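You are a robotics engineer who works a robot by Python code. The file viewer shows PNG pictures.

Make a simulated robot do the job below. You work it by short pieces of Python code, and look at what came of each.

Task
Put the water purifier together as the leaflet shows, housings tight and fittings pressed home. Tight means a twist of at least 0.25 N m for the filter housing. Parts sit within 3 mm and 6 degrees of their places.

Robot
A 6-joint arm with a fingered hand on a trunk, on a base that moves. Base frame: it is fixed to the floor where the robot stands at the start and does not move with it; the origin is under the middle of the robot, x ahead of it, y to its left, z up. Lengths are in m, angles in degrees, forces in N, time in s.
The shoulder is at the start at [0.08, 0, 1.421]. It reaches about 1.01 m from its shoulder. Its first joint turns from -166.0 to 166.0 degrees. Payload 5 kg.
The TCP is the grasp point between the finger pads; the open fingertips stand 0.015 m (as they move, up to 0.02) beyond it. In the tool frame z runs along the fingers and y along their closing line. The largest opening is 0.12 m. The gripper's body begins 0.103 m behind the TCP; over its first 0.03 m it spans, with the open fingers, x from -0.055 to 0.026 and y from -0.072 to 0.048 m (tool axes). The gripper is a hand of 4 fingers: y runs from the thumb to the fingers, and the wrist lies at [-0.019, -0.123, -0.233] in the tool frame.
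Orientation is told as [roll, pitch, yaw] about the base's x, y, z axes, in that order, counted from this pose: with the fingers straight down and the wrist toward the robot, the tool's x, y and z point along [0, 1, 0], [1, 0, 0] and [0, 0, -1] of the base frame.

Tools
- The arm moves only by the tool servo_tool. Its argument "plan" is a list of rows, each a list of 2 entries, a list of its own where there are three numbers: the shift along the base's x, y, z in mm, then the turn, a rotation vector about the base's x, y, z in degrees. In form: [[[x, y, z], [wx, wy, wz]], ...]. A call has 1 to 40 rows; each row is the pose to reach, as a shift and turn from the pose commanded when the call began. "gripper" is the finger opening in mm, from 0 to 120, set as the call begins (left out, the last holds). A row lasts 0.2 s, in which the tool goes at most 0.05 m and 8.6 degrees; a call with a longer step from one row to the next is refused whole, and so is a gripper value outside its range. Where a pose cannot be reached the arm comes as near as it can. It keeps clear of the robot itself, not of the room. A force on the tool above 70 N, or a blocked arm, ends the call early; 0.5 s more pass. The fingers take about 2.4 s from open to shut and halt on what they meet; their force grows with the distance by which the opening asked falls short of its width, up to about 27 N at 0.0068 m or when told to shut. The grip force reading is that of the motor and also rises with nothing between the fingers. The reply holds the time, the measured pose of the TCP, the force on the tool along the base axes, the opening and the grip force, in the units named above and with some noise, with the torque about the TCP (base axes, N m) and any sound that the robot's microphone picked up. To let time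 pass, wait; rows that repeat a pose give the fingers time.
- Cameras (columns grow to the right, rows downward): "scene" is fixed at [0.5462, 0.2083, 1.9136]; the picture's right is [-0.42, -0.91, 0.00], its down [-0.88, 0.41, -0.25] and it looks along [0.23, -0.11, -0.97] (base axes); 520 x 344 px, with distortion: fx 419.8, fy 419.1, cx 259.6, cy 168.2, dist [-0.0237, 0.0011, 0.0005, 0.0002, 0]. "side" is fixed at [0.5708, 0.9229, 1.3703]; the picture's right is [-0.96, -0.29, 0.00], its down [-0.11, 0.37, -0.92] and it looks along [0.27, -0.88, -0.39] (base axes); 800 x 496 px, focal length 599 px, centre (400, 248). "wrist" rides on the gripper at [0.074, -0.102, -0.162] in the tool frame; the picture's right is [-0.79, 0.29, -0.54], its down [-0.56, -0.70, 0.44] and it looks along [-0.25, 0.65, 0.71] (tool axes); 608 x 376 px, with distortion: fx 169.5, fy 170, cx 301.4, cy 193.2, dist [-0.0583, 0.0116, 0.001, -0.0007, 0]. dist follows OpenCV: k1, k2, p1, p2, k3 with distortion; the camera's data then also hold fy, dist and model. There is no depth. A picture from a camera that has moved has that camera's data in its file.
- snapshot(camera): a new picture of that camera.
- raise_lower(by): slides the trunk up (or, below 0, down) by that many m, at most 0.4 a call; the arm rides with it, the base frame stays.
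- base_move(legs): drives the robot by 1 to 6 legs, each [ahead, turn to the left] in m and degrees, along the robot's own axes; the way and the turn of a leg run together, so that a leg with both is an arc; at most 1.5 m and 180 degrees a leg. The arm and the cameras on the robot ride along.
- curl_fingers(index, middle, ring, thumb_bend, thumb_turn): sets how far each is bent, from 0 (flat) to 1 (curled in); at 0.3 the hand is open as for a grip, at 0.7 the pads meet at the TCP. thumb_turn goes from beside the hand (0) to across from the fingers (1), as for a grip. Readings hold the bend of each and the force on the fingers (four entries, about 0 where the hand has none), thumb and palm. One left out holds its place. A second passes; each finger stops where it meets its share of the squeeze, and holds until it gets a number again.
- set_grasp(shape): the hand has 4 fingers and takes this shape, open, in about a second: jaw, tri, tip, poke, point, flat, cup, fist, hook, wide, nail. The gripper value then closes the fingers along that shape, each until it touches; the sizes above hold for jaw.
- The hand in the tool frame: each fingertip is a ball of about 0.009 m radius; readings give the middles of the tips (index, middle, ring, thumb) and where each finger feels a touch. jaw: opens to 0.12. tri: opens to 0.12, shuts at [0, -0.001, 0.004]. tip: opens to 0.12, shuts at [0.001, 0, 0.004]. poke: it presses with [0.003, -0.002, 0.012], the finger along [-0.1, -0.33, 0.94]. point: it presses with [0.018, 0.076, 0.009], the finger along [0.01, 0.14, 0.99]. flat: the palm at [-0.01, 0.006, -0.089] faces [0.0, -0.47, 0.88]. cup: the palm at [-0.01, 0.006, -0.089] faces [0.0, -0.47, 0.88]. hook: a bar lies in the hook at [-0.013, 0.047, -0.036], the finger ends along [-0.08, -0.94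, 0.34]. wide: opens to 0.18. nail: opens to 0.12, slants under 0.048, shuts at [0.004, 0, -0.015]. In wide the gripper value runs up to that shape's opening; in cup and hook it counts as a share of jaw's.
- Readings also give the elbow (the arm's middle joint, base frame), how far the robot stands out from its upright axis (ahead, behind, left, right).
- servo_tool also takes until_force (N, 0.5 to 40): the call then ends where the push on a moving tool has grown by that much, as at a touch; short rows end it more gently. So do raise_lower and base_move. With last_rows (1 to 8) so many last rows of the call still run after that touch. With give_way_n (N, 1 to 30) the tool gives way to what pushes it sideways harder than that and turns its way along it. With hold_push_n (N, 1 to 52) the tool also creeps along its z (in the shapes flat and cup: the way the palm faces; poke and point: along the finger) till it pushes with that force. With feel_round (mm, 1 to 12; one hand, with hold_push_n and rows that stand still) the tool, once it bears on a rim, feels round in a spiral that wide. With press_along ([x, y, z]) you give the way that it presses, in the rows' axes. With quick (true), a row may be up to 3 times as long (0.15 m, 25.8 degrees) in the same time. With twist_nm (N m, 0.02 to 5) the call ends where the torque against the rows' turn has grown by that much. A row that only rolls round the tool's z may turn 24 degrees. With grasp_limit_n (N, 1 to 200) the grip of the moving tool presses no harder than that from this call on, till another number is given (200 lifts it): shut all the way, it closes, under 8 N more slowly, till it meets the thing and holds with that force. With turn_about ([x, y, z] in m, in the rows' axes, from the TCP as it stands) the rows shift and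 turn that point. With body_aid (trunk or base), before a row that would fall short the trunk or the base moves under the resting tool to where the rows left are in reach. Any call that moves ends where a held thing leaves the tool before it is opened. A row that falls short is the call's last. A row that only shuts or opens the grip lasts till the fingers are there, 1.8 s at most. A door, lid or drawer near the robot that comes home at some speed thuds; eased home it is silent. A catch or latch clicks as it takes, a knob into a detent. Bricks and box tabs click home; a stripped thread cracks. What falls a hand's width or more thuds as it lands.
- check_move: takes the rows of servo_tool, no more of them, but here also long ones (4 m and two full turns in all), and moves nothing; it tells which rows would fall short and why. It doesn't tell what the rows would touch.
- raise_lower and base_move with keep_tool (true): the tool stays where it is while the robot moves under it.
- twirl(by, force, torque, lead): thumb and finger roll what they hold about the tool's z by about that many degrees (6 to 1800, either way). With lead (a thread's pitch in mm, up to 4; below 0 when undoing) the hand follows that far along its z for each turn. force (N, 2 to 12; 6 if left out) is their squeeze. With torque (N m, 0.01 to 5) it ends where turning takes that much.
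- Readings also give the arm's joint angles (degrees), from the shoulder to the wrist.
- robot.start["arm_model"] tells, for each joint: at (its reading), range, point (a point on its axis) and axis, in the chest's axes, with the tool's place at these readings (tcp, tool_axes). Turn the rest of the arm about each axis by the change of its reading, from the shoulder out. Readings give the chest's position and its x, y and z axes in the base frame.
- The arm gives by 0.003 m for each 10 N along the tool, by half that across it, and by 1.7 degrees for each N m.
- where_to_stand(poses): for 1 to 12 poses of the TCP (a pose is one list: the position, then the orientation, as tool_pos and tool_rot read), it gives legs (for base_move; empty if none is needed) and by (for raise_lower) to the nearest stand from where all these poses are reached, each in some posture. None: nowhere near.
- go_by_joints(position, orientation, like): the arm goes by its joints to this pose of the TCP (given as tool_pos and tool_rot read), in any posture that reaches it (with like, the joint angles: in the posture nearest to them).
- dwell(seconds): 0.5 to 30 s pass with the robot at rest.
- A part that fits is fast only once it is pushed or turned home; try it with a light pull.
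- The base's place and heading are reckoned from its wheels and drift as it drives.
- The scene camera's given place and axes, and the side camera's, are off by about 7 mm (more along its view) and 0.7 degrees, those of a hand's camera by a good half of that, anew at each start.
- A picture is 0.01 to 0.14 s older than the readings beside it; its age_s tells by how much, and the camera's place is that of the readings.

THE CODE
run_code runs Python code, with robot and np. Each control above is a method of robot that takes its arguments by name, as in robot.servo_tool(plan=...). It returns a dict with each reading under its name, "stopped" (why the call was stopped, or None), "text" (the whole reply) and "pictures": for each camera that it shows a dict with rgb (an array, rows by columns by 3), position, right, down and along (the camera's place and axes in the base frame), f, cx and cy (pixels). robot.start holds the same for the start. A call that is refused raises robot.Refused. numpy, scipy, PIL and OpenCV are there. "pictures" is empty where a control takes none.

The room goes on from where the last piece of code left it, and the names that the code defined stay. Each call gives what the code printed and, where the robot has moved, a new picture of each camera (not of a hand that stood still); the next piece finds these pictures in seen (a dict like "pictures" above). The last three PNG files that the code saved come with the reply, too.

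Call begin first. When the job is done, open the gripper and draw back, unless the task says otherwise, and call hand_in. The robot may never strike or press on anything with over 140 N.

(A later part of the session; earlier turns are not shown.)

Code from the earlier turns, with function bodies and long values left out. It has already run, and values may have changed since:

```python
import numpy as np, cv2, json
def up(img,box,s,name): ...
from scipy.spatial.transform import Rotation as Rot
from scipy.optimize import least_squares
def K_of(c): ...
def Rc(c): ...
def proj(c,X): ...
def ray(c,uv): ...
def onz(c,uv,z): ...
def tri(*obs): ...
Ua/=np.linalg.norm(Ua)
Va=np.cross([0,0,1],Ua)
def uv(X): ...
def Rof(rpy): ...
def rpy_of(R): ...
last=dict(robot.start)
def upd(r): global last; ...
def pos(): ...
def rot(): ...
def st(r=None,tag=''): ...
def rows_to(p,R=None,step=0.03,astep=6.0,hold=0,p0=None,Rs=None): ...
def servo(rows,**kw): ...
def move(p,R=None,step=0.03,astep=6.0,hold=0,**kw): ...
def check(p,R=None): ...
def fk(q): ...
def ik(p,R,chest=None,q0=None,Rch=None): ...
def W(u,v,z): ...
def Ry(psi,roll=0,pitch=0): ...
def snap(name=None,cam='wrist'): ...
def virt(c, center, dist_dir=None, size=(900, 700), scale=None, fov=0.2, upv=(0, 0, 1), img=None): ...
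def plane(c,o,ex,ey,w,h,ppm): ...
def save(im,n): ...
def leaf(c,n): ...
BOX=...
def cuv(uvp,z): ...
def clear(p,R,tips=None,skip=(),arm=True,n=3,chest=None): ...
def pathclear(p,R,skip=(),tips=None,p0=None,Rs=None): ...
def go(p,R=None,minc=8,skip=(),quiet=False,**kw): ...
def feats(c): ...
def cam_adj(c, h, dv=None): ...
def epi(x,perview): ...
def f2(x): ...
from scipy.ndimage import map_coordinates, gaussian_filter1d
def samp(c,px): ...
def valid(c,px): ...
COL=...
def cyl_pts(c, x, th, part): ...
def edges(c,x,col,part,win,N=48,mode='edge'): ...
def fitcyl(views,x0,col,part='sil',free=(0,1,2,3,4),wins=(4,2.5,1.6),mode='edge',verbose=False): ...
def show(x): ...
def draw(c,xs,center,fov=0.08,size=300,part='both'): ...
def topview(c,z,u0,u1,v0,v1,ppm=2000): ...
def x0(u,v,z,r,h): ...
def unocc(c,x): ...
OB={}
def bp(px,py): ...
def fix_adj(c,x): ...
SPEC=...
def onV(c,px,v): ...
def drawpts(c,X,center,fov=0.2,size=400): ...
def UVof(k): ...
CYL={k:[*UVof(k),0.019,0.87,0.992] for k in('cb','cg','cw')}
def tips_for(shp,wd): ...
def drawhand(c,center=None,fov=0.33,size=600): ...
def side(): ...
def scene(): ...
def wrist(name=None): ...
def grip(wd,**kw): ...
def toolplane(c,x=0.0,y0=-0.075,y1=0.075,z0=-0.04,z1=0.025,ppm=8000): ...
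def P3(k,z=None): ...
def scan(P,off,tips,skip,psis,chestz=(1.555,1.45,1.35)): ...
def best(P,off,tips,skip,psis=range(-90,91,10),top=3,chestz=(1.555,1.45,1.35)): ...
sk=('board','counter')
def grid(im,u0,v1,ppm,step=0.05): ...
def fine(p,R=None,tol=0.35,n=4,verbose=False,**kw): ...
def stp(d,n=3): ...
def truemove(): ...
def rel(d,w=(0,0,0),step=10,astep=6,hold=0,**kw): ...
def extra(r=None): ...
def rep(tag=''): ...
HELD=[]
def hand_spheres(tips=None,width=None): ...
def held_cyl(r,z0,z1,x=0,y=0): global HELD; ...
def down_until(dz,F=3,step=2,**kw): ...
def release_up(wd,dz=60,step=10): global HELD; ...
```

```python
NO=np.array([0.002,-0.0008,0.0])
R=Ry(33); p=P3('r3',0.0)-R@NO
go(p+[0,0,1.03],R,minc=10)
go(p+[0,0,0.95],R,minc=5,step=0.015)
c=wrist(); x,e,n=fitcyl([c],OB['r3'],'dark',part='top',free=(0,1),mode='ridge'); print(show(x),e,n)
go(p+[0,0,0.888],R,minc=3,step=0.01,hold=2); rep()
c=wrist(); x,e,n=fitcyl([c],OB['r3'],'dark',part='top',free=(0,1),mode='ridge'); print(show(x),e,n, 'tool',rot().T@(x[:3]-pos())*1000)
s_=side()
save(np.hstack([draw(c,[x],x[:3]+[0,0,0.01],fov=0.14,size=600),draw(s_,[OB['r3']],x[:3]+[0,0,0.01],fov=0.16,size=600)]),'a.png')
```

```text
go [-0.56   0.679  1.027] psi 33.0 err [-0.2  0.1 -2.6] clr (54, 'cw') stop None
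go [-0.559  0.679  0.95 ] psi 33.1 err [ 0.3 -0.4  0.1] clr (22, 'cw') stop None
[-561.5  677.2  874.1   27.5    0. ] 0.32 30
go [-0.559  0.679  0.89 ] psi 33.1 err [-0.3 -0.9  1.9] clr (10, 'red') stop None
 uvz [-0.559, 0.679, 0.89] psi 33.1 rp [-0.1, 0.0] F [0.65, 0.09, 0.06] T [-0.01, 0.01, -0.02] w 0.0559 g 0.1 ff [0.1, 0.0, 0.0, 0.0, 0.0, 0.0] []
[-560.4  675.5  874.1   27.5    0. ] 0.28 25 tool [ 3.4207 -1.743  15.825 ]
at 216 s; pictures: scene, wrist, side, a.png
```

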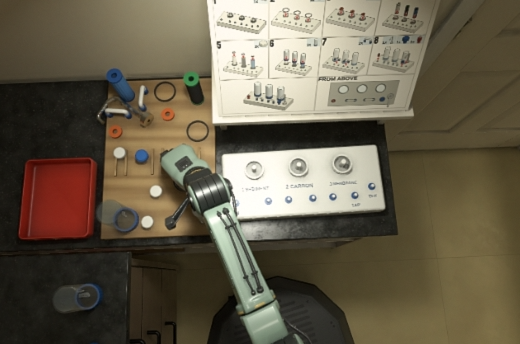

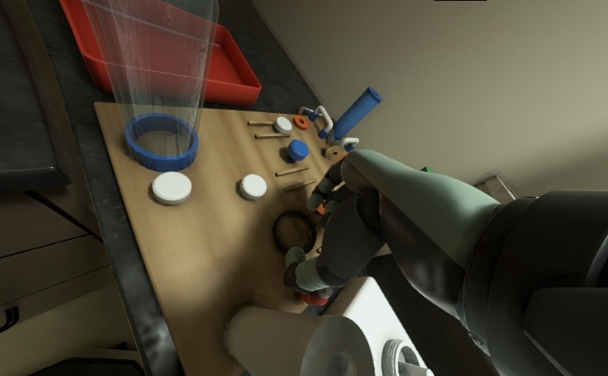

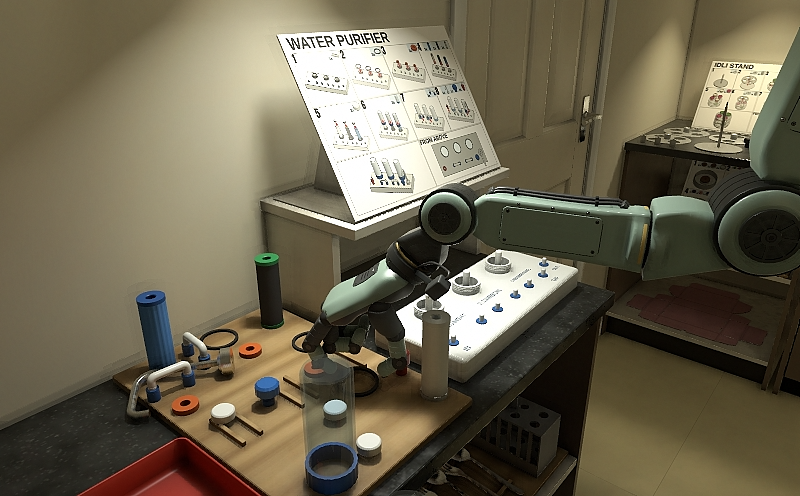

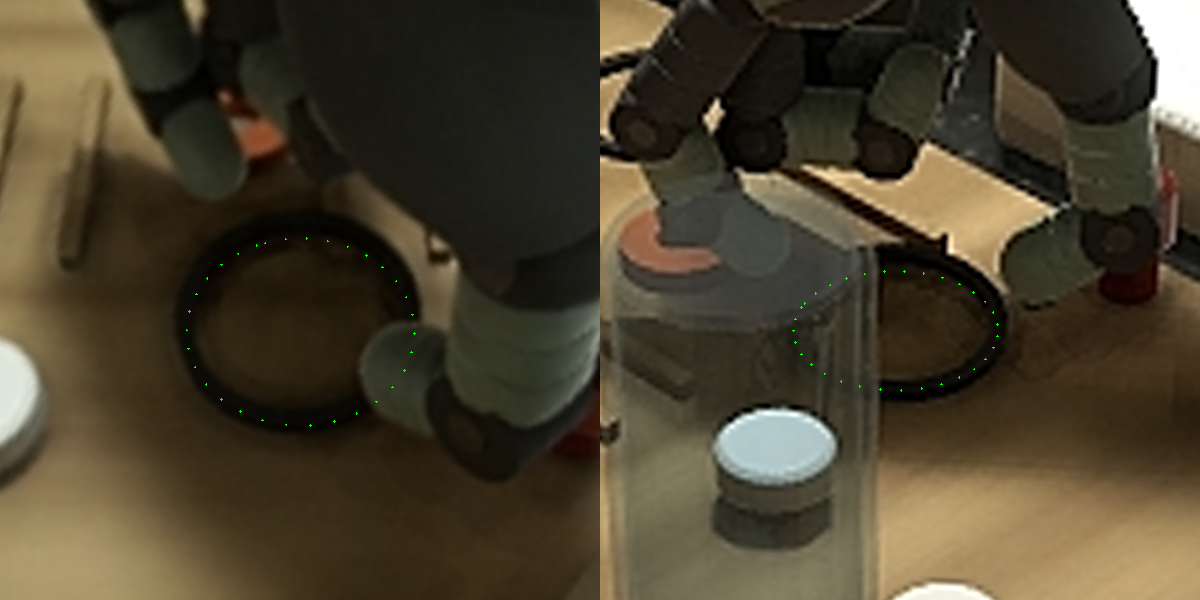

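```python
down_until(25,2.0,step=1); rep(); print(last['fingertips'])
def look2(center,fov=0.12,size=(600,450),gain=1.5,cams=None):
    cs=cams or (wrist(),side())
    return np.clip(np.hstack([virt(c,center,size=size,fov=fov)['rgb'] for c in cs]).astype(float)*gain,0,255).astype(np.uint8)
a=look2(pos()+[0,0,0.01])
servo([[[0,0,0],[0,0,0]]]*4,gripper=50,grasp_limit_n=5,hold_push_n=2); rep(); print(last['fingertips'])
b=look2(pos()+[0,0,0.01]); save(np.vstack([a,b]),'a.png')
```

```text
uvz [-0.561, 0.678, 0.873] psi 33.1 rp [-0.1, -0.1] F [-0.2, -0.4, 0.7] T [-0.02, -0.03, 0.01] w 0.0559 g 0.2 ff [0.7, 0.1, 0.0, 0.0, 0.2, 0.1] ['touch: [[0.0044, 0.0335, 0.0015], -, -, -]', "stopped in row 18: the force on the tool changed by as much as was asked; the commanded pose now lies on the row's line, as far along as the tool got"]
[[0.0003, 0.0376, -0.008], [-0.0118, -0.0047, -0.0545], [-0.0332, -0.0081, -0.0644], [-0.0001, -0.0386, -0.0103]]
 uvz [-0.561, 0.678, 0.873] psi 33.1 rp [-0.2, 0.0] F [-0.14, -0.15, 1.03] T [-0.02, 0.04, -0.04] w 0.0531 g 5.1 ff [3.9, 0.1, 0.1, 0.0, 5.2, 0.1] ['touch: [[0.0001, 0.0273, -0.009], -, -, [-0.0027, -0.0293, -0.0022]]']
[[0.0013, 0.033, -0.0103], [-0.0123, -0.0032, -0.0669], [-0.0335, -0.0069, -0.0768], [0.0007, -0.0366, -0.0126]]
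at 221 s; pictures: scene, wrist, side, a.png
```

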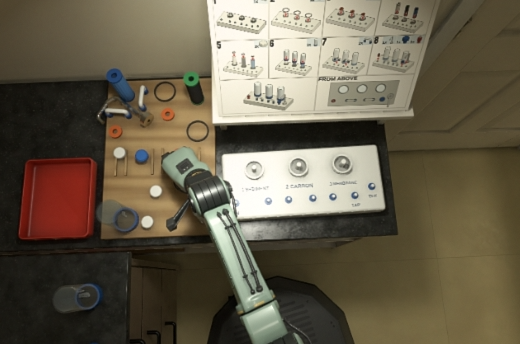

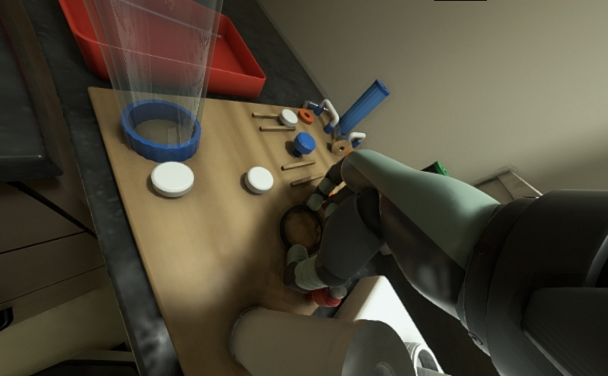

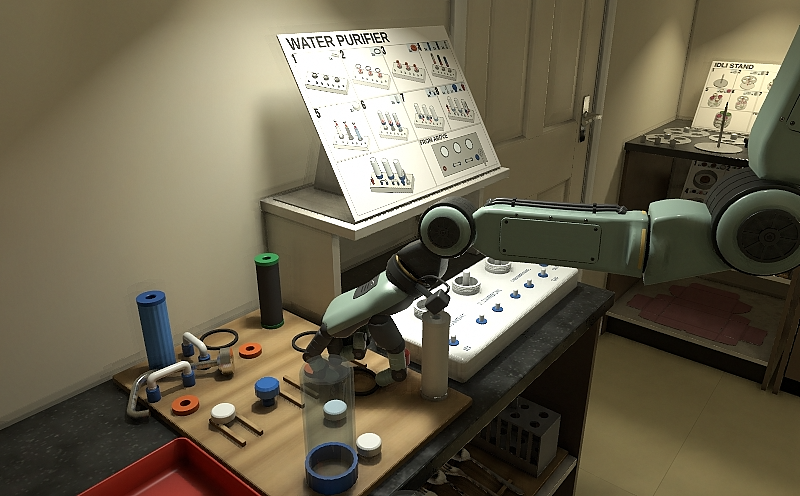

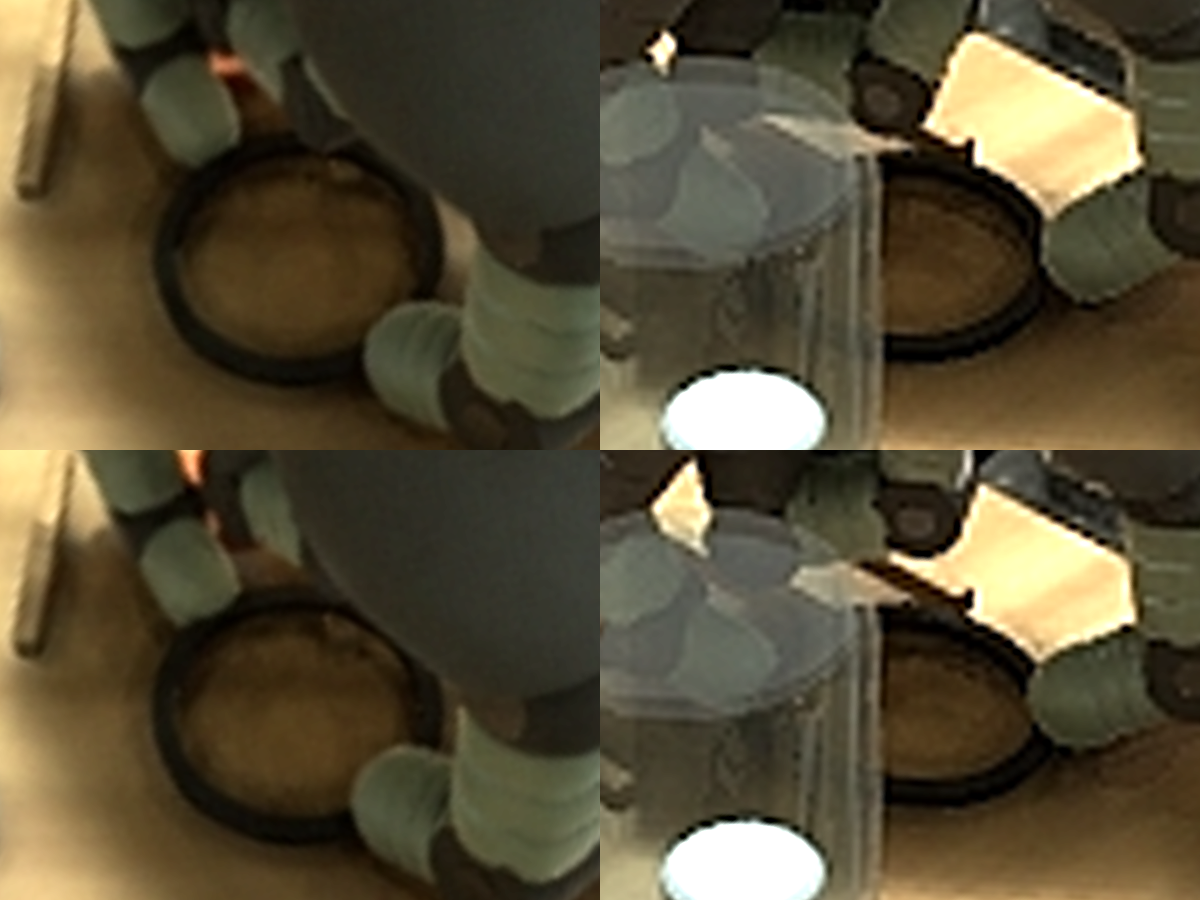

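```python
rel([0,0,30],step=4,hold=2); rep()
a=look2(pos()+[0,0,0.01])
rel([0,0,40],step=8,hold=2); rep()
b=look2(pos()+[0,0,0.01]); save(np.vstack([a,b]),'a.png')
```

```text
uvz [-0.559, 0.678, 0.901] psi 33.1 rp [-0.2, 0.0] F [-0.01, -0.48, -0.2] T [0.01, -0.03, -0.01] w 0.0531 g 5.6 ff [3.6, 0.0, 0.0, 0.0, 3.7, 0.0] ['touch: [[0.0005, 0.0272, -0.0089], -, -, [-0.0031, -0.0294, -0.0018]]']
 uvz [-0.561, 0.678, 0.943] psi 33.1 rp [-0.2, -0.1] F [0.04, 0.6, -0.05] T [0.05, 0.0, -0.03] w 0.0531 g 5.1 ff [3.6, 0.1, 0.0, 0.1, 3.7, 0.0] ['touch: [[0.0018, 0.027, -0.0097], -, -, [-0.0029, -0.0299, -0.0008]]']
at 225 s; pictures: scene, wrist, side, a.png
```

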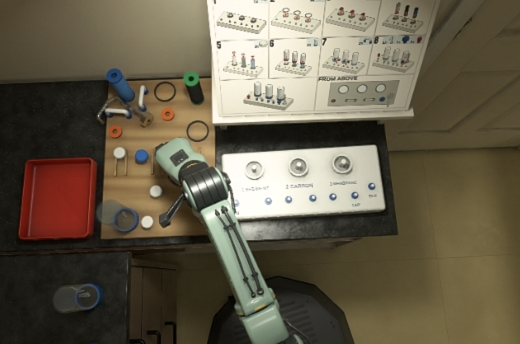

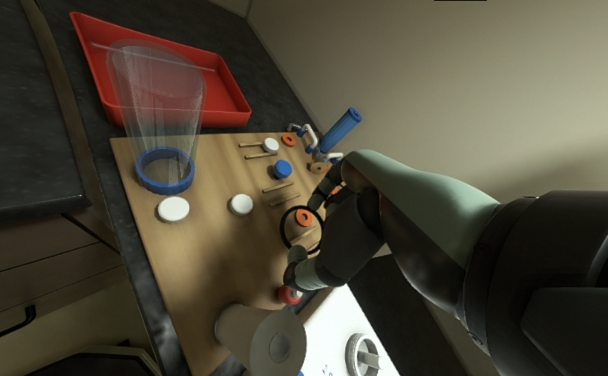

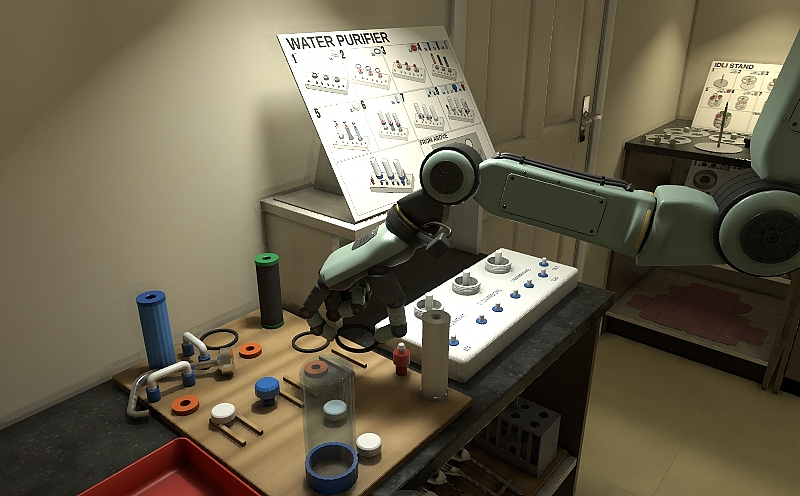

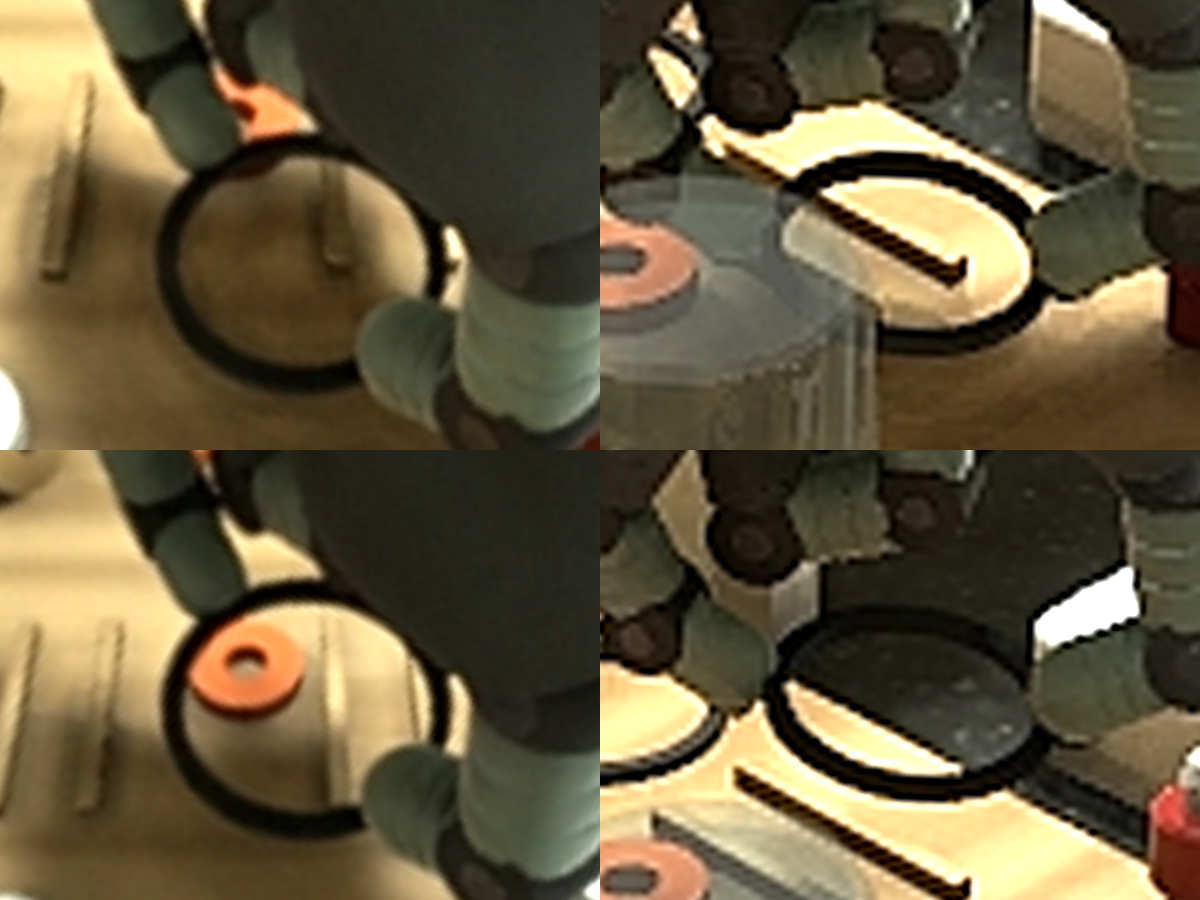

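```python
for k in('n1','n2','n3'): CYL[k]=[*UVof(k),0.024,0.905,0.921]; CYL['s'+k]=[*UVof(k),0.005,0.905,0.94]
HELD=[(0.027*np.cos(a),0.027*np.sin(a),-0.005,0.003) for a in np.arange(12)*np.pi/6]
go(np.r_[pos()[:2],1.02],Ry(33),minc=5)
go(W(-0.55,0.65,1.03),Ry(10),minc=10)
go(W(-0.40,0.64,1.02),Ry(0),minc=10)
go(P3('n3',0.96),Ry(0),minc=10,hold=2); rep()
def circ3(x,th,r):
    n=np.array([x[3],x[4],1.]); n/=np.linalg.norm(n); a=np.cross([0,1,0],n); a/=np.linalg.norm(a); b=np.cross(n,a)
    return x[:3]+r*(np.outer(np.cos(th),a)+np.outer(np.sin(th),b))
def edges3(c,x,r,col,win,mode,N=60,thr=None):
    th=np.arange(N)*2*np.pi/N; X=circ3(x,th,r); p=proj(c,X); t=proj(c,circ3(x,th+0.01,r))-p; t/=np.linalg.norm(t,axis=1,keepdims=True)
    nn=np.c_[t[:,1],-t[:,0]]; nn*=np.sign((nn*(proj(c,circ3(x,th,r*1.01))-p)).sum(1))[:,None]
    s=np.arange(-win-2,win+2.01,0.2); v=COL[col](samp(c,p[:,None]+s[None,:,None]*nn[:,None]))
    if mode=='edge': g=-gaussian_filter1d(v,3,axis=1,order=1)*5
    else:
        vs=gaussian_filter1d(v,4,axis=1); g=vs-np.maximum(vs[:,:1],vs[:,-1:])
    j=g[:,10:-10].argmax(1)+10; gm=g[np.arange(N),j]; ok=(j>10)&(j<len(s)-11)&(gm>(thr if thr else 0.4*np.percentile(gm,80)))&valid(c,p)
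    return th[ok],(p+s[j][:,None]*nn)[ok],nn[ok]
def fit3(views,x0_,r,col,mode,wins=(4,3,2.5),prior=(0.004,0.004,0.004,0.15,0.15),thr=None):
    x=np.array(x0_,float); xi=x.copy()
    for win in wins:
        E=[(c,edges3(c,x,r,col,win,mode,thr=thr)) for c in views]
        f=lambda y:np.concatenate([((proj(c,circ3(y,e[0],r))-e[1])*e[2]).sum(1) for c,e in E if len(e[0])]+[(y-xi)/np.array(prior)*0.3])
        s=least_squares(f,x,loss='cauchy',f_scale=0.3,x_scale=[.001,.001,.001,.03,.03]); x=s.x
    return x,round(float(np.median(np.abs(s.fun))),2),[len(e[0]) for c,e in E]
def draw3(c,xs,center,fov=0.12,size=(600,450),gain=1.2):
    vc=virt(c,center,size=size,fov=fov); im=np.clip(vc['rgb']*float(gain),0,255).astype(np.uint8)
    for i,(x,r) in enumerate(xs):
        for p in proj(vc,circ3(np.array(x),np.arange(0,6.28,0.2),r)): cv2.circle(im,(int(round(p[0]*8)),int(round(p[1]*8))),10,[(0,255,0),(255,0,255),(255,255,0),(0,255,255)][i%4],-1,shift=3)
    return im
PORTS=('in','p1','p2','p3','p4','tap','out')
for k in PORTS: OB[k][3]=0.0085; OB[k][2]=0.9058
def localize(c,keys=PORTS,verbose=True,rsig=0.002):
    # true pose of the camera from the purifier's landmarks
    x=np.zeros(6); pri=np.r_[[0.001]*3,[rsig]*3]; c=dict(c); samp(c,np.zeros((1,2)))
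    def adj(x):
        B=Rot.from_rotvec(x[3:]).as_matrix(); o=dict(c); Rm=Rc(c)@B.T
        o.update(position=c['tp']+B@(c['position']-c['tp'])+x[:3],right=Rm[0],down=Rm[1],along=Rm[2],tp=c['tp']+x[:3],tR=B@c['tR']); return o
    for win in (2.4,1.6):
        cc=adj(x); E={}
        for k in keys:
            s=SPEC[k]; e=edges(cc,OB[k],s[0],s[1],win,mode=s[2])
            if e is not None and np.median(e[3])>0.025 and len(e[0])>14: E[k]=e
        if not E: print('no landmarks'); return c
        def f(x):
            cc=adj(x); return np.r_[np.concatenate([((proj(cc,cyl_pts(cc,OB[k],e[0],SPEC[k][1])[0])-e[1])*e[2]).sum(1) for k,e in E.items()]),x/pri*0.5]
        s=least_squares(f,x,loss='soft_l1',f_scale=0.25,x_scale=0.001); x=s.x
    if verbose: print('  loc',np.round(x[:3]*1000,2),np.round(np.degrees(x[3:]),2),list(E),round(float(np.median(np.abs(s.fun))),2))
    return adj(x)
for k in('n1','n2','n3'): SPEC[k]=('bright','top','ridge'); OB[k][2]=0.921; OB[k][3]=0.0225
c=localize(wrist(),PORTS+('n1','n2')); s_=side()
x,e,n=fit3([c,s_],np.r_[pos()+rot()@np.array([-0.001,-0.001,-0.005]),-0.11*Va[:2]],0.0274,'dark','ridge',thr=0.08); 
print('ring',show(x)[:3],'tilt uv',np.degrees(x[3:]@Ua[:2]),np.degrees(x[3:]@Va[:2]),e,n,'tool',c['tR'].T@(x[:3]-c['tp'])*1000)
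save(np.hstack([draw3(cc,[(x,0.0274),(np.r_[OB['n3'][:3],0,0],0.0225)],P3('n3',0.94)) for cc in(c,s_)]),'a.png')
```

```text
go [-0.56   0.677  1.019] psi 33.0 err [-1.  -0.8 -0.9] clr (19, 'cw') stop None
go [-0.55   0.651  1.028] psi 10.3 err [ 1.3 -0.5 -2. ] clr (43, 'cw') stop None
go [-0.4    0.638  1.018] psi -0.1 err [-2.   1.  -1.7] clr (34, 'shelf') stop None
Traceback (most recent call last):
  File "code39", line 7, in <module>
    go(P3('n3',0.96),Ry(0),minc=10,hold=2); rep()
    ~~^^^^^^^^^^^^^^^^^^^^^^^^^^^^^^^^^^^^
  File "code11", line 48, in go
    if c[0]<minc: raise Exception(f'clearance {c}')
                  ^^^^^^^^^^^^^^^^^^^^^^^^^^^^^^^^^
Exception: clearance (8, 'shelf')
at 229 s; pictures: scene, wrist, side
```

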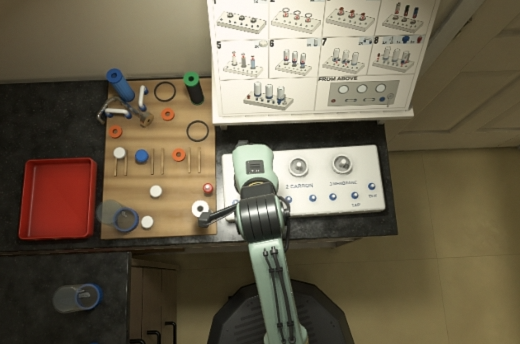

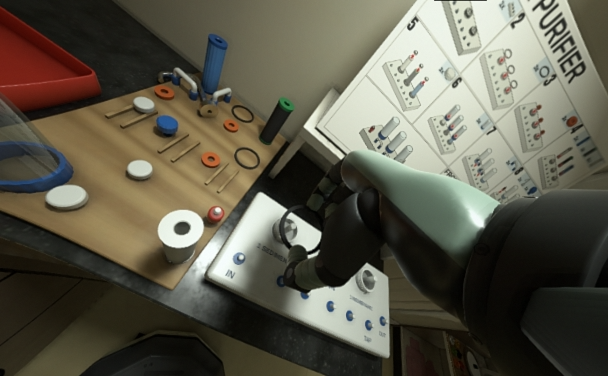

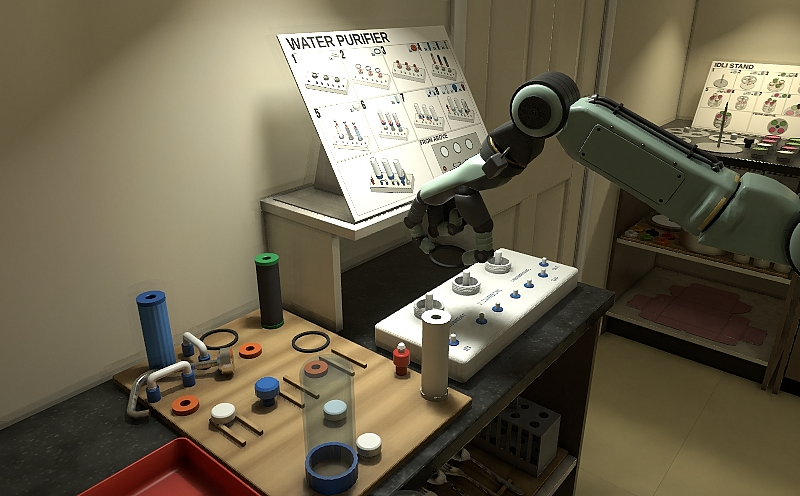

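```python
def circ3(x,th,r):
    n=np.array([x[3],x[4],1.]); n/=np.linalg.norm(n); a=np.cross([0,1,0],n); a/=np.linalg.norm(a); b=np.cross(n,a)
    return x[:3]+r*(np.outer(np.cos(th),a)+np.outer(np.sin(th),b))
def edges3(c,x,r,col,win,mode,N=60,thr=None):
    th=np.arange(N)*2*np.pi/N; X=circ3(x,th,r); p=proj(c,X); t=proj(c,circ3(x,th+0.01,r))-p; t/=np.linalg.norm(t,axis=1,keepdims=True)
    nn=np.c_[t[:,1],-t[:,0]]; nn*=np.sign((nn*(proj(c,circ3(x,th,r*1.01))-p)).sum(1))[:,None]
    s=np.arange(-win-2,win+2.01,0.2); v=COL[col](samp(c,p[:,None]+s[None,:,None]*nn[:,None]))
    if mode=='edge': g=-gaussian_filter1d(v,3,axis=1,order=1)*5
    else:
        vs=gaussian_filter1d(v,4,axis=1); g=vs-np.maximum(vs[:,:1],vs[:,-1:])
    j=g[:,10:-10].argmax(1)+10; gm=g[np.arange(N),j]; ok=(j>10)&(j<len(s)-11)&(gm>(thr if thr else 0.4*np.percentile(gm,80)))&valid(c,p)
    return th[ok],(p+s[j][:,None]*nn)[ok],nn[ok]
def fit3(views,x0_,r,col,mode,wins=(4,3,2.5),prior=(0.004,0.004,0.004,0.15,0.15),thr=None):
    x=np.array(x0_,float); xi=x.copy()
    for win in wins:
        E=[(c,edges3(c,x,r,col,win,mode,thr=thr)) for c in views]
        f=lambda y:np.concatenate([((proj(c,circ3(y,e[0],r))-e[1])*e[2]).sum(1) for c,e in E if len(e[0])]+[(y-xi)/np.array(prior)*0.3])
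        s=least_squares(f,x,loss='cauchy',f_scale=0.3,x_scale=[.001,.001,.001,.03,.03]); x=s.x
    return x,round(float(np.median(np.abs(s.fun))),2),[len(e[0]) for c,e in E]
def draw3(c,xs,center,fov=0.12,size=(600,450),gain=1.2):
    vc=virt(c,center,size=size,fov=fov); im=np.clip(vc['rgb']*float(gain),0,255).astype(np.uint8)
    for i,(x,r) in enumerate(xs):
        for p in proj(vc,circ3(np.array(x),np.arange(0,6.28,0.2),r)): cv2.circle(im,(int(round(p[0]*8)),int(round(p[1]*8))),10,[(0,255,0),(255,0,255),(255,255,0),(0,255,255)][i%4],-1,shift=3)
    return im
PORTS=('in','p1','p2','p3','p4','tap','out')
for k in PORTS: OB[k][3]=0.0085; OB[k][2]=0.9058
def localize(c,keys=PORTS,verbose=True,rsig=0.002):
    x=np.zeros(6); pri=np.r_[[0.001]*3,[rsig]*3]; c=dict(c); samp(c,np.zeros((1,2)))
    def adj(x):
        B=Rot.from_rotvec(x[3:]).as_matrix(); o=dict(c); Rm=Rc(c)@B.T
        o.update(position=c['tp']+B@(c['position']-c['tp'])+x[:3],right=Rm[0],down=Rm[1],along=Rm[2],tp=c['tp']+x[:3],tR=B@c['tR']); return o
    for win in (2.4,1.6):
        cc=adj(x); E={}
        for k in keys:
            s=SPEC[k]; e=edges(cc,OB[k],s[0],s[1],win,mode=s[2])
            if e is not None and np.median(e[3])>0.025 and len(e[0])>14: E[k]=e
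        if not E: print('no landmarks'); return c
        def f(x):
            cc=adj(x); return np.r_[np.concatenate([((proj(cc,cyl_pts(cc,OB[k],e[0],SPEC[k][1])[0])-e[1])*e[2]).sum(1) for k,e in E.items()]),x/pri*0.5]
        s=least_squares(f,x,loss='soft_l1',f_scale=0.25,x_scale=0.001); x=s.x
    if verbose: print('  loc',np.round(x[:3]*1000,2),np.round(np.degrees(x[3:]),2),list(E),round(float(np.median(np.abs(s.fun))),2))
    return adj(x)
for k in('n1','n2','n3'): SPEC[k]=('bright','top','ridge'); OB[k][2]=0.921; OB[k][3]=0.0225
go(W(-0.33,0.63,0.97),Ry(15),minc=10)
go(W(-0.17,0.65,0.955),Ry(25),minc=10)
c=localize(wrist(),PORTS+('n1','n2')); s_=side()
x,e,n=fit3([c,s_],np.r_[pos()+rot()@np.array([-0.001,-0.001,-0.005]),-0.11*Va[:2]],0.0274,'dark','ridge',thr=0.08); 
print('ring',show(x)[:3],'tilt uv',np.degrees(x[3:]@Ua[:2]),np.degrees(x[3:]@Va[:2]),e,n,'tool',c['tR'].T@(x[:3]-c['tp'])*1000); rep()
save(np.hstack([draw3(cc,[(x,0.0274),(np.r_[OB['n3'][:3],0,0],0.0225)],pos()+[0,0,-0.01]) for cc in(c,s_)]),'a.png')
```

```text
go [-0.328  0.632  0.972] psi 14.9 err [ 1.1 -2.2  1.8] clr (40, 'shelf') stop None
go [-0.171  0.651  0.956] psi 25.2 err [0.9 0.7 0.7] clr (17, 'sn3') stop None
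  loc [ 0.55 -0.01 -0.51] [-0.03  0.02 -0.02] ['in', 'p1', 'p2', 'p3', 'p4', 'tap', 'out', 'n1', 'n2'] 0.19
ring [-171.8  648.5  959.8] tilt uv -0.9407301704084585 -10.456598437054975 0.11 [35, 58] tool [ 1.7129 -2.0593 -4.5787]
 uvz [-0.171, 0.651, 0.956] psi 25.2 rp [0.2, 0.2] F [-0.5, 0.3, -0.6] T [0.0, 0.02, 0.0] w 0.0531 g 5.3 ff [3.4, 0.1, 0.0, 0.0, 3.5, 0.0] ['touch: [[0.0008, 0.0271, -0.0089], -, -, [-0.0027, -0.03, -0.0004]]']
at 232 s; pictures: scene, wrist, side, a.png
```

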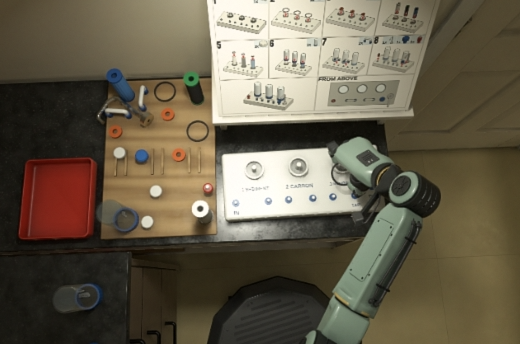

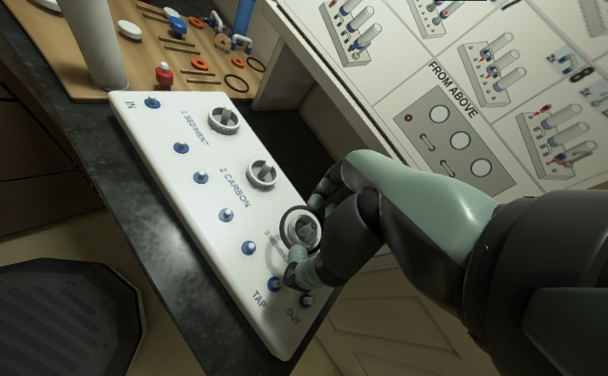

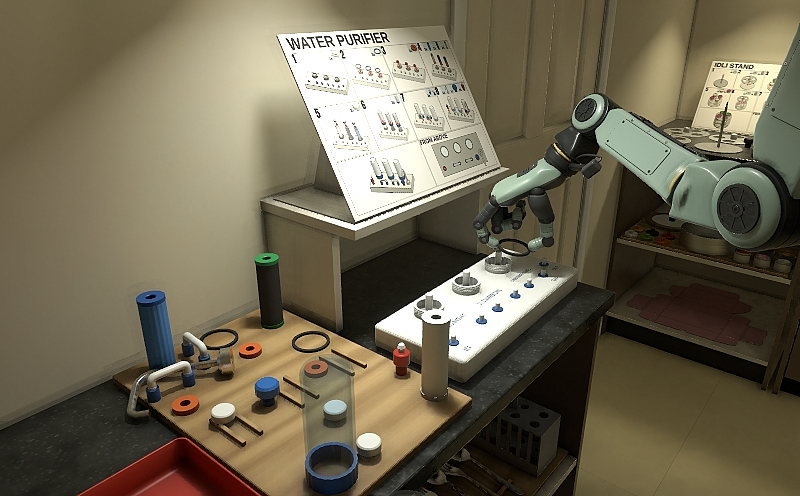

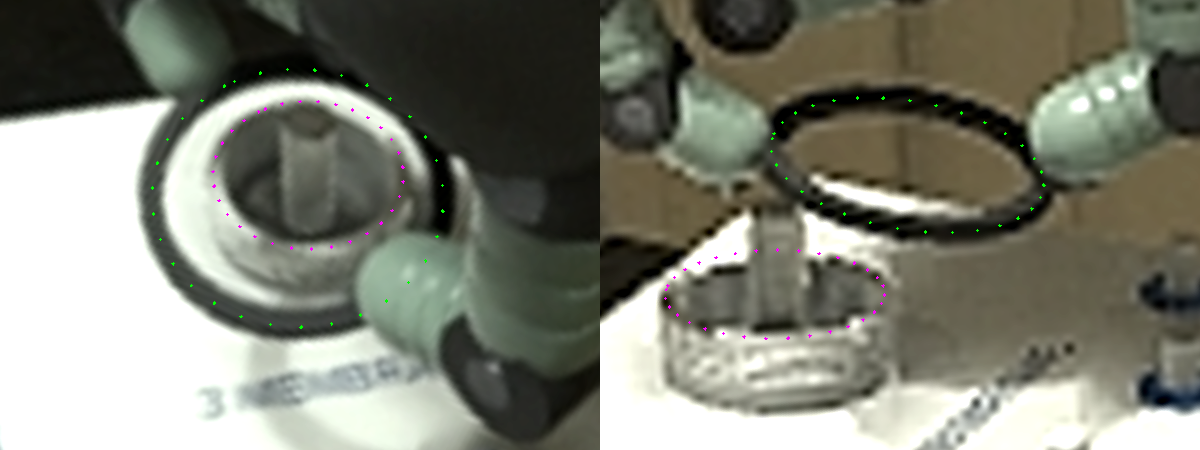

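```python
def intool(c,x):
    n=np.array([x[3],x[4],1.]); n/=np.linalg.norm(n)
    return c['tR'].T@(x[:3]-c['tp']), c['tR'].T@n
def level(R,nt):
    n=R@nt; ax=np.cross(n,[0,0,1.]); s=np.linalg.norm(ax)
    return (Rot.from_rotvec(ax/s*np.arcsin(s)).as_matrix() if s>1e-9 else np.eye(3))@R
def inworld(c,ct,nt):
    n=c['tR']@nt; return np.r_[c['tp']+c['tR']@ct,n[:2]/n[2]]
ct,nt=intool(c,x)
Rl=level(Ry(25),nt); print(rpy_of(Rl))
HELD=[(*(ct+0.027*np.array([np.cos(a),np.sin(a),0])),0.003) for a in np.arange(12)*np.pi/6]
for z in (0.955,0.93,0.915): print(z,clear(P3('n3',z)-Rl@ct,Rl))
go(P3('n3',0.957)-Rl@ct,Rl,minc=4,step=0.015)
go(P3('n3',0.929)-Rl@ct,Rl,minc=-5,step=0.006,hold=2)
def meas_ring(k,show_=True):
    global ct,nt
    c=localize(wrist(),tuple(q for q in PORTS+('n1','n2','n3') if q!=k)); s_=side()
    x,e,n=fit3([c,s_],inworld(c,ct,nt),0.0274,'dark','ridge',thr=0.08,wins=(3,2.5),prior=(.002,.002,.002,.05,.05))
    ct,nt=intool(c,x); d=x[:3]-P3(k)
    print('ring-neck u,v,z',np.round([d@Ua*1e3,d@Va*1e3,d[2]*1e3],1),'tilt',np.round([np.degrees(x[3:]@Ua[:2]),np.degrees(x[3:]@Va[:2])],1),e,n,'tool',np.round(ct*1000,1))
    if show_: save(np.hstack([draw3(cc,[(x,0.0274),(np.r_[OB[k][:3],0,0],0.0225)],P3(k),fov=0.1,size=(500,380)) for cc in(c,s_)]),'a.png')
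    return d
d=meas_ring('n3')
```

```text
[5.4546 9.1713 3.7748]
0.955 ([(-10, 'shelf'), (19, 'leaf'), (21, 'sn3')], ([43.0, 16.0, 0.0, 85.0, 25.0, -88.0, -52.0], 0.0))
0.93 ([(2, 'n3'), (6, 'shelf'), (16, 'pbase')], ([43.0, 16.0, 0.0, 81.0, 26.0, -84.0, -53.0], 0.0))
0.915 ([(0, 'n3'), (1, 'pbase'), (10, 'sn3')], ([43.0, 16.0, 0.0, 78.0, 26.0, -82.0, -55.0], 0.0))
Traceback (most recent call last):
  File "code41", line 14, in <module>
    go(P3('n3',0.957)-Rl@ct,Rl,minc=4,step=0.015)
    ~~^^^^^^^^^^^^^^^^^^^^^^^^^^^^^^^^^^^^^^^^^^^
  File "code11", line 48, in go
    if c[0]<minc: raise Exception(f'clearance {c}')
                  ^^^^^^^^^^^^^^^^^^^^^^^^^^^^^^^^^
Exception: clearance (-10, 'shelf')
at 232 s; pictures: none, as the robot has not moved
```

```python
def meas_ring(k,show_=True):
    global ct,nt
    c=localize(wrist(),tuple(q for q in PORTS+('n1','n2','n3') if q!=k)); s_=side()
    x,e,n=fit3([c,s_],inworld(c,ct,nt),0.0274,'dark','ridge',thr=0.08,wins=(3,2.5),prior=(.002,.002,.002,.05,.05))
    ct,nt=intool(c,x); d=x[:3]-P3(k)
    print('ring-neck u,v,z',np.round([d@Ua*1e3,d@Va*1e3,d[2]*1e3],1),'tilt',np.round([np.degrees(x[3:]@Ua[:2]),np.degrees(x[3:]@Va[:2])],1),e,n,'tool',np.round(ct*1000,1))
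    if show_: save(np.hstack([draw3(cc,[(x,0.0274),(np.r_[OB[k][:3],0,0],0.0225)],P3(k),fov=0.1,size=(500,380)) for cc in(c,s_)]),'a.png')
    return d
for psi in (-70,-60,-45,-30,45,60):
    Rl=level(Ry(psi),nt)
    print(psi,[clear(P3('n3',z)-Rl@ct,Rl,skip=('n3','sn3','pbase'),n=1)[0] for z in (0.952,0.93,0.915)],ik(P3('n3',0.95)-Rl@ct,Rl)[:2])
```

```text
-70 [[(36, 'shelf')], [(35, 'shelf')], [(23, 'shelf')]] (array([ 28.,   6.,   0.,  96., -20., -82.,  56.]), 0.0)
-60 [[(28, 'shelf')], [(37, 'shelf')], [(36, 'shelf')]] (array([ 30.,   6.,   0.,  97., -15., -79.,  45.]), 0.0)
-45 [[(17, 'shelf')], [(27, 'shelf')], [(36, 'shelf')]] (array([ 33.,   5.,   0.,  98.,  -7., -76.,  27.]), 0.0)
-30 [[(9, 'shelf')], [(20, 'shelf')], [(31, 'shelf')]] (array([ 36.,   6.,   0.,  97.,   2., -74.,   8.]), 0.0)
45 [[(-12, 'shelf')], [(0, 'shelf')], [(9, 'shelf')]] (array([ 43.,  21.,   0.,  77.,  28., -94., -71.]), 0.0)
60 [[(-10, 'shelf')], [(0, 'shelf')], [(5, 'shelf')]] (array([ 42.,  24.,   0.,  71.,  28., -99., -84.]), 0.0)
at 232 s; pictures: none, as the robot has not moved
```

```python
Rl=level(Ry(-45),nt)
go(W(-0.165,0.66,0.965),Rl,minc=8,step=0.015)
go(P3('n3',0.957)-Rl@ct,Rl,minc=8,step=0.015)
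d=meas_ring('n3',False)
rel(np.r_[-d[:2],0.0075-d[2]]*1000,step=6,hold=2)
d=meas_ring('n3'); rep()
```

```text
go [-0.166  0.662  0.964] psi -44.5 err [ 1.9  0.6 -0.9] clr (18, 'sn3') stop None
go [-0.159  0.683  0.951] psi -44.4 err [-0.9 -1.5 -1.2] clr (15, 'shelf') stop None
  loc [ 1.69 -0.34 -0.31] [ 0.01 -0.05 -0.02] ['p2', 'p3', 'p4', 'tap', 'n2'] 0.17
ring-neck u,v,z [ 1.6 -1.9 33.7] tilt [1.  1.9] 0.19 [46, 36] tool [-0.8 -4.2 -3.7]
  loc [0.26 0.51 0.07] [ 0.53 -0.06  0.03] ['p2', 'p3', 'p4', 'tap', 'n2'] 0.19
ring-neck u,v,z [-0.4 -0.5  9. ] tilt [2.7 0.1] 0.19 [47, 27] tool [-0.4 -0.5 -2.7]
 uvz [-0.163, 0.684, 0.927] psi -44.4 rp [5.4, 9.5] F [-0.03, -0.19, -0.14] T [-0.03, 0.0, 0.01] w 0.0531 g 5.0 ff [3.3, 0.0, 0.0, 0.1, 3.5, 0.1] ['touch: [[0.0011, 0.0268, -0.0088], -, -, [-0.0029, -0.0301, -0.0012]]']
at 237 s; pictures: scene, wrist, side, a.png
```

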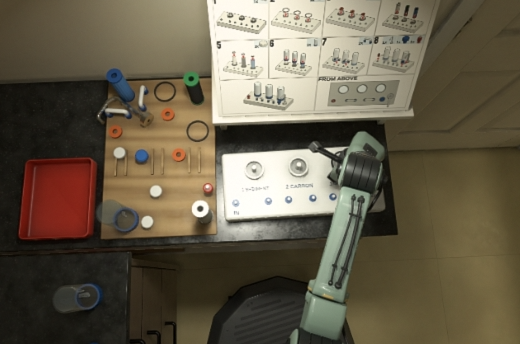

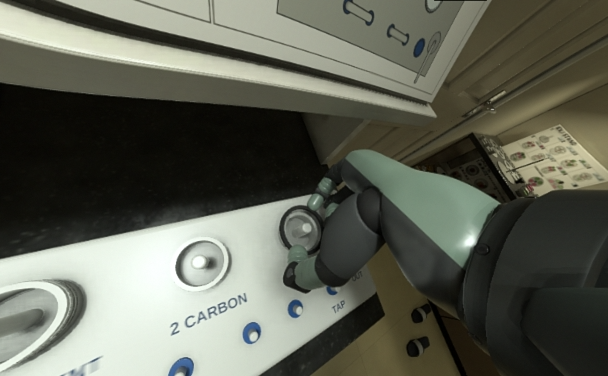

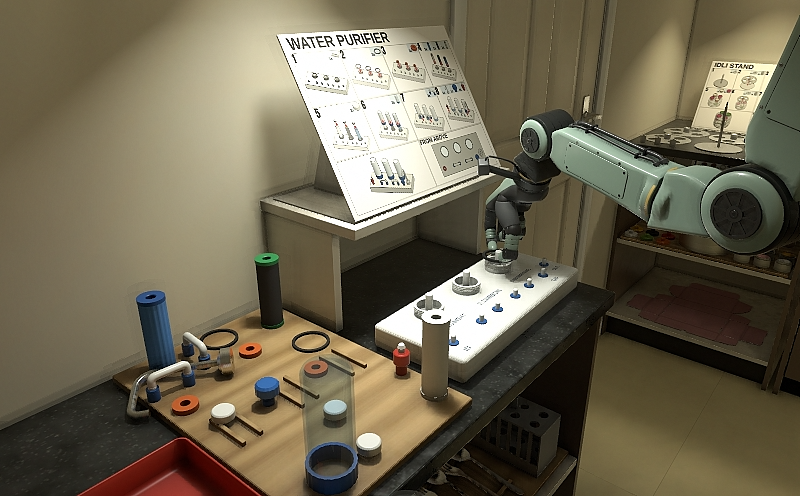

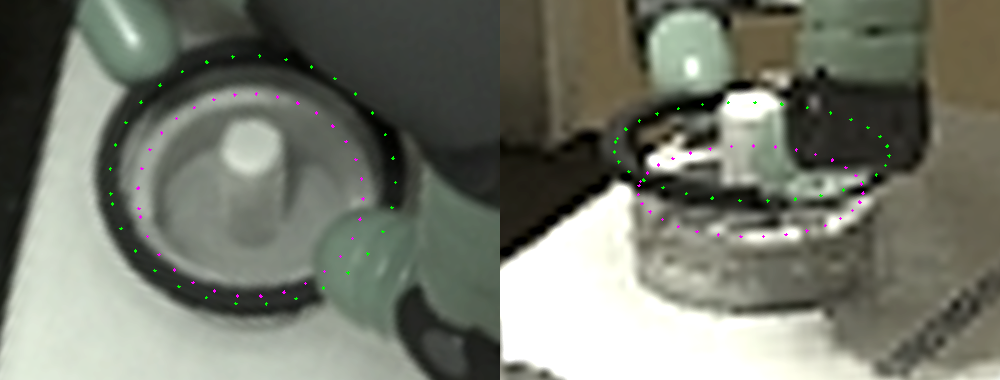

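```python
rel([0.3*Ua[0]+0.4*Va[0],0.3*Ua[1]+0.4*Va[1],-14],step=1,until_force=2,hold=2); rep()
d=meas_ring('n3')
```

```text
uvz [-0.161, 0.684, 0.913] psi -44.4 rp [5.4, 9.5] F [-0.16, 0.07, -0.1] T [-0.01, -0.01, 0.0] w 0.0531 g 4.6 ff [3.6, 0.0, 0.1, 0.0, 3.4, 0.0] ['touch: [[0.0006, 0.0272, -0.0084], -, -, [-0.003, -0.0295, -0.0013]]']
  loc [-0.46 -0.05  0.56] [-0.01 -0.    0.04] ['p3', 'p4', 'tap'] 0.18
ring-neck u,v,z [ 0.2 -0.2 -3.5] tilt [-3.3  0.5] 0.1 [40, 16] tool [ 1.3 -2.  -3.8]
at 241 s; pictures: scene, wrist, side, a.png
```

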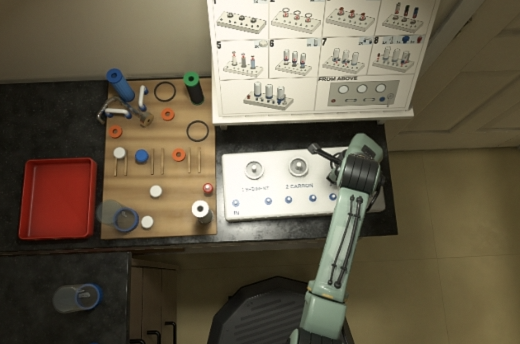

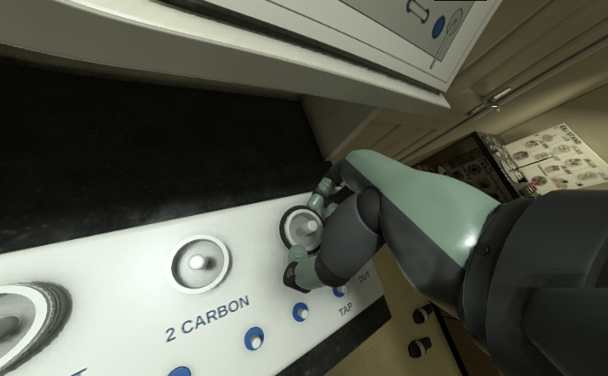

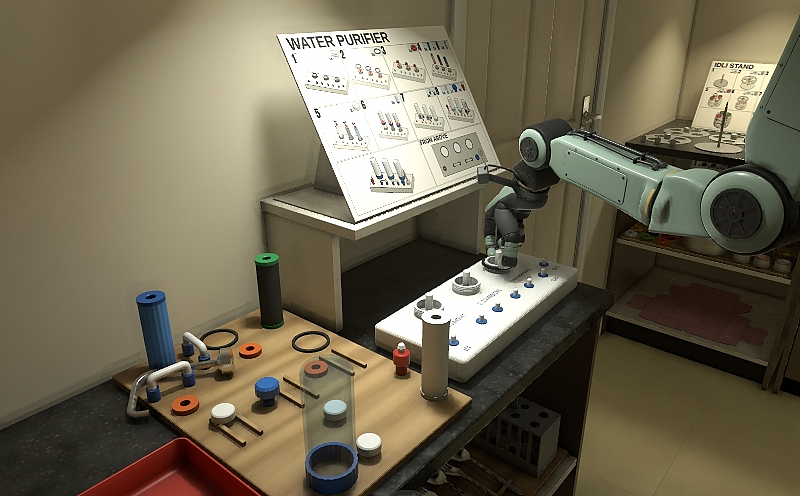

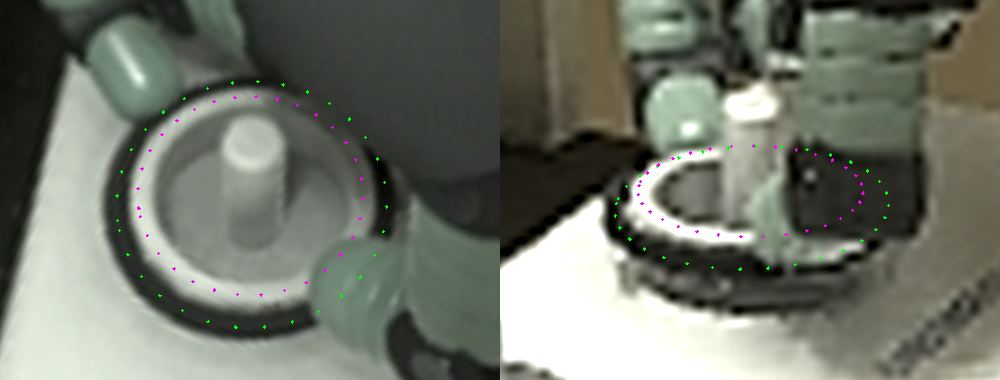

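```python
rel([0,0,-3],step=1,until_force=1.5,hold=1); rep()
grip(59); rep(); HELD=[]
rel([0,0,35],step=5); 
go(W(-0.15,0.64,0.97),Ry(-10),minc=5,step=0.015,hold=2)
c=localize(wrist(),PORTS+('n1','n2','n3'),rsig=0.001); s_=side()
x,e,n=fit3([c,s_],np.r_[P3('n3',0.907),0,0],0.0274,'dark','ridge',thr=0.08); print(show(x)[:3],np.degrees(x[3:]),e,n)
save(np.hstack([draw3(cc,[(x,0.0274)],P3('n3'),fov=0.1,size=(500,380),gain=1) for cc in(c,s_)]),'a.png')
```

```text
uvz [-0.161, 0.684, 0.91] psi -44.4 rp [5.4, 9.5] F [0.6, -0.2, 1.2] T [0.0, -0.05, 0.01] w 0.053 g 5.4 ff [4.5, 0.0, 0.1, 0.0, 3.8, 0.0] ['touch: [[0.0017, 0.0281, -0.0082], -, -, [-0.0025, -0.0315, -0.001]]', "stopped in row 4: the force on the tool changed by as much as was asked; the commanded pose now lies on the row's line, as far along as the tool got"]
 uvz [-0.16, 0.685, 0.915] psi -44.5 rp [5.6, 8.7] F [-0.47, 0.5, 4.36] T [-0.22, -0.17, 0.01] w 0.0587 g 0.0 ff [10.7, 0.0, 0.0, 0.0, 0.1, 0.0] ['touch: [[0.0048, 0.0307, 0.0034], -, -, -]']
go [-0.15   0.64   0.969] psi -10.1 err [ 0.2 -0.1 -0.6] clr (17, 'shelf') stop None
  loc [-0.17  0.72 -0.69] [-0.01  0.    0.01] ['p1', 'p2', 'p3', 'p4', 'tap', 'n1', 'n2', 'n3'] 0.2
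[-162.5  683.4  906.8] [-0.2436  0.151 ] 0.12 [37, 47]
at 248 s; pictures: scene, wrist, side, a.png
```

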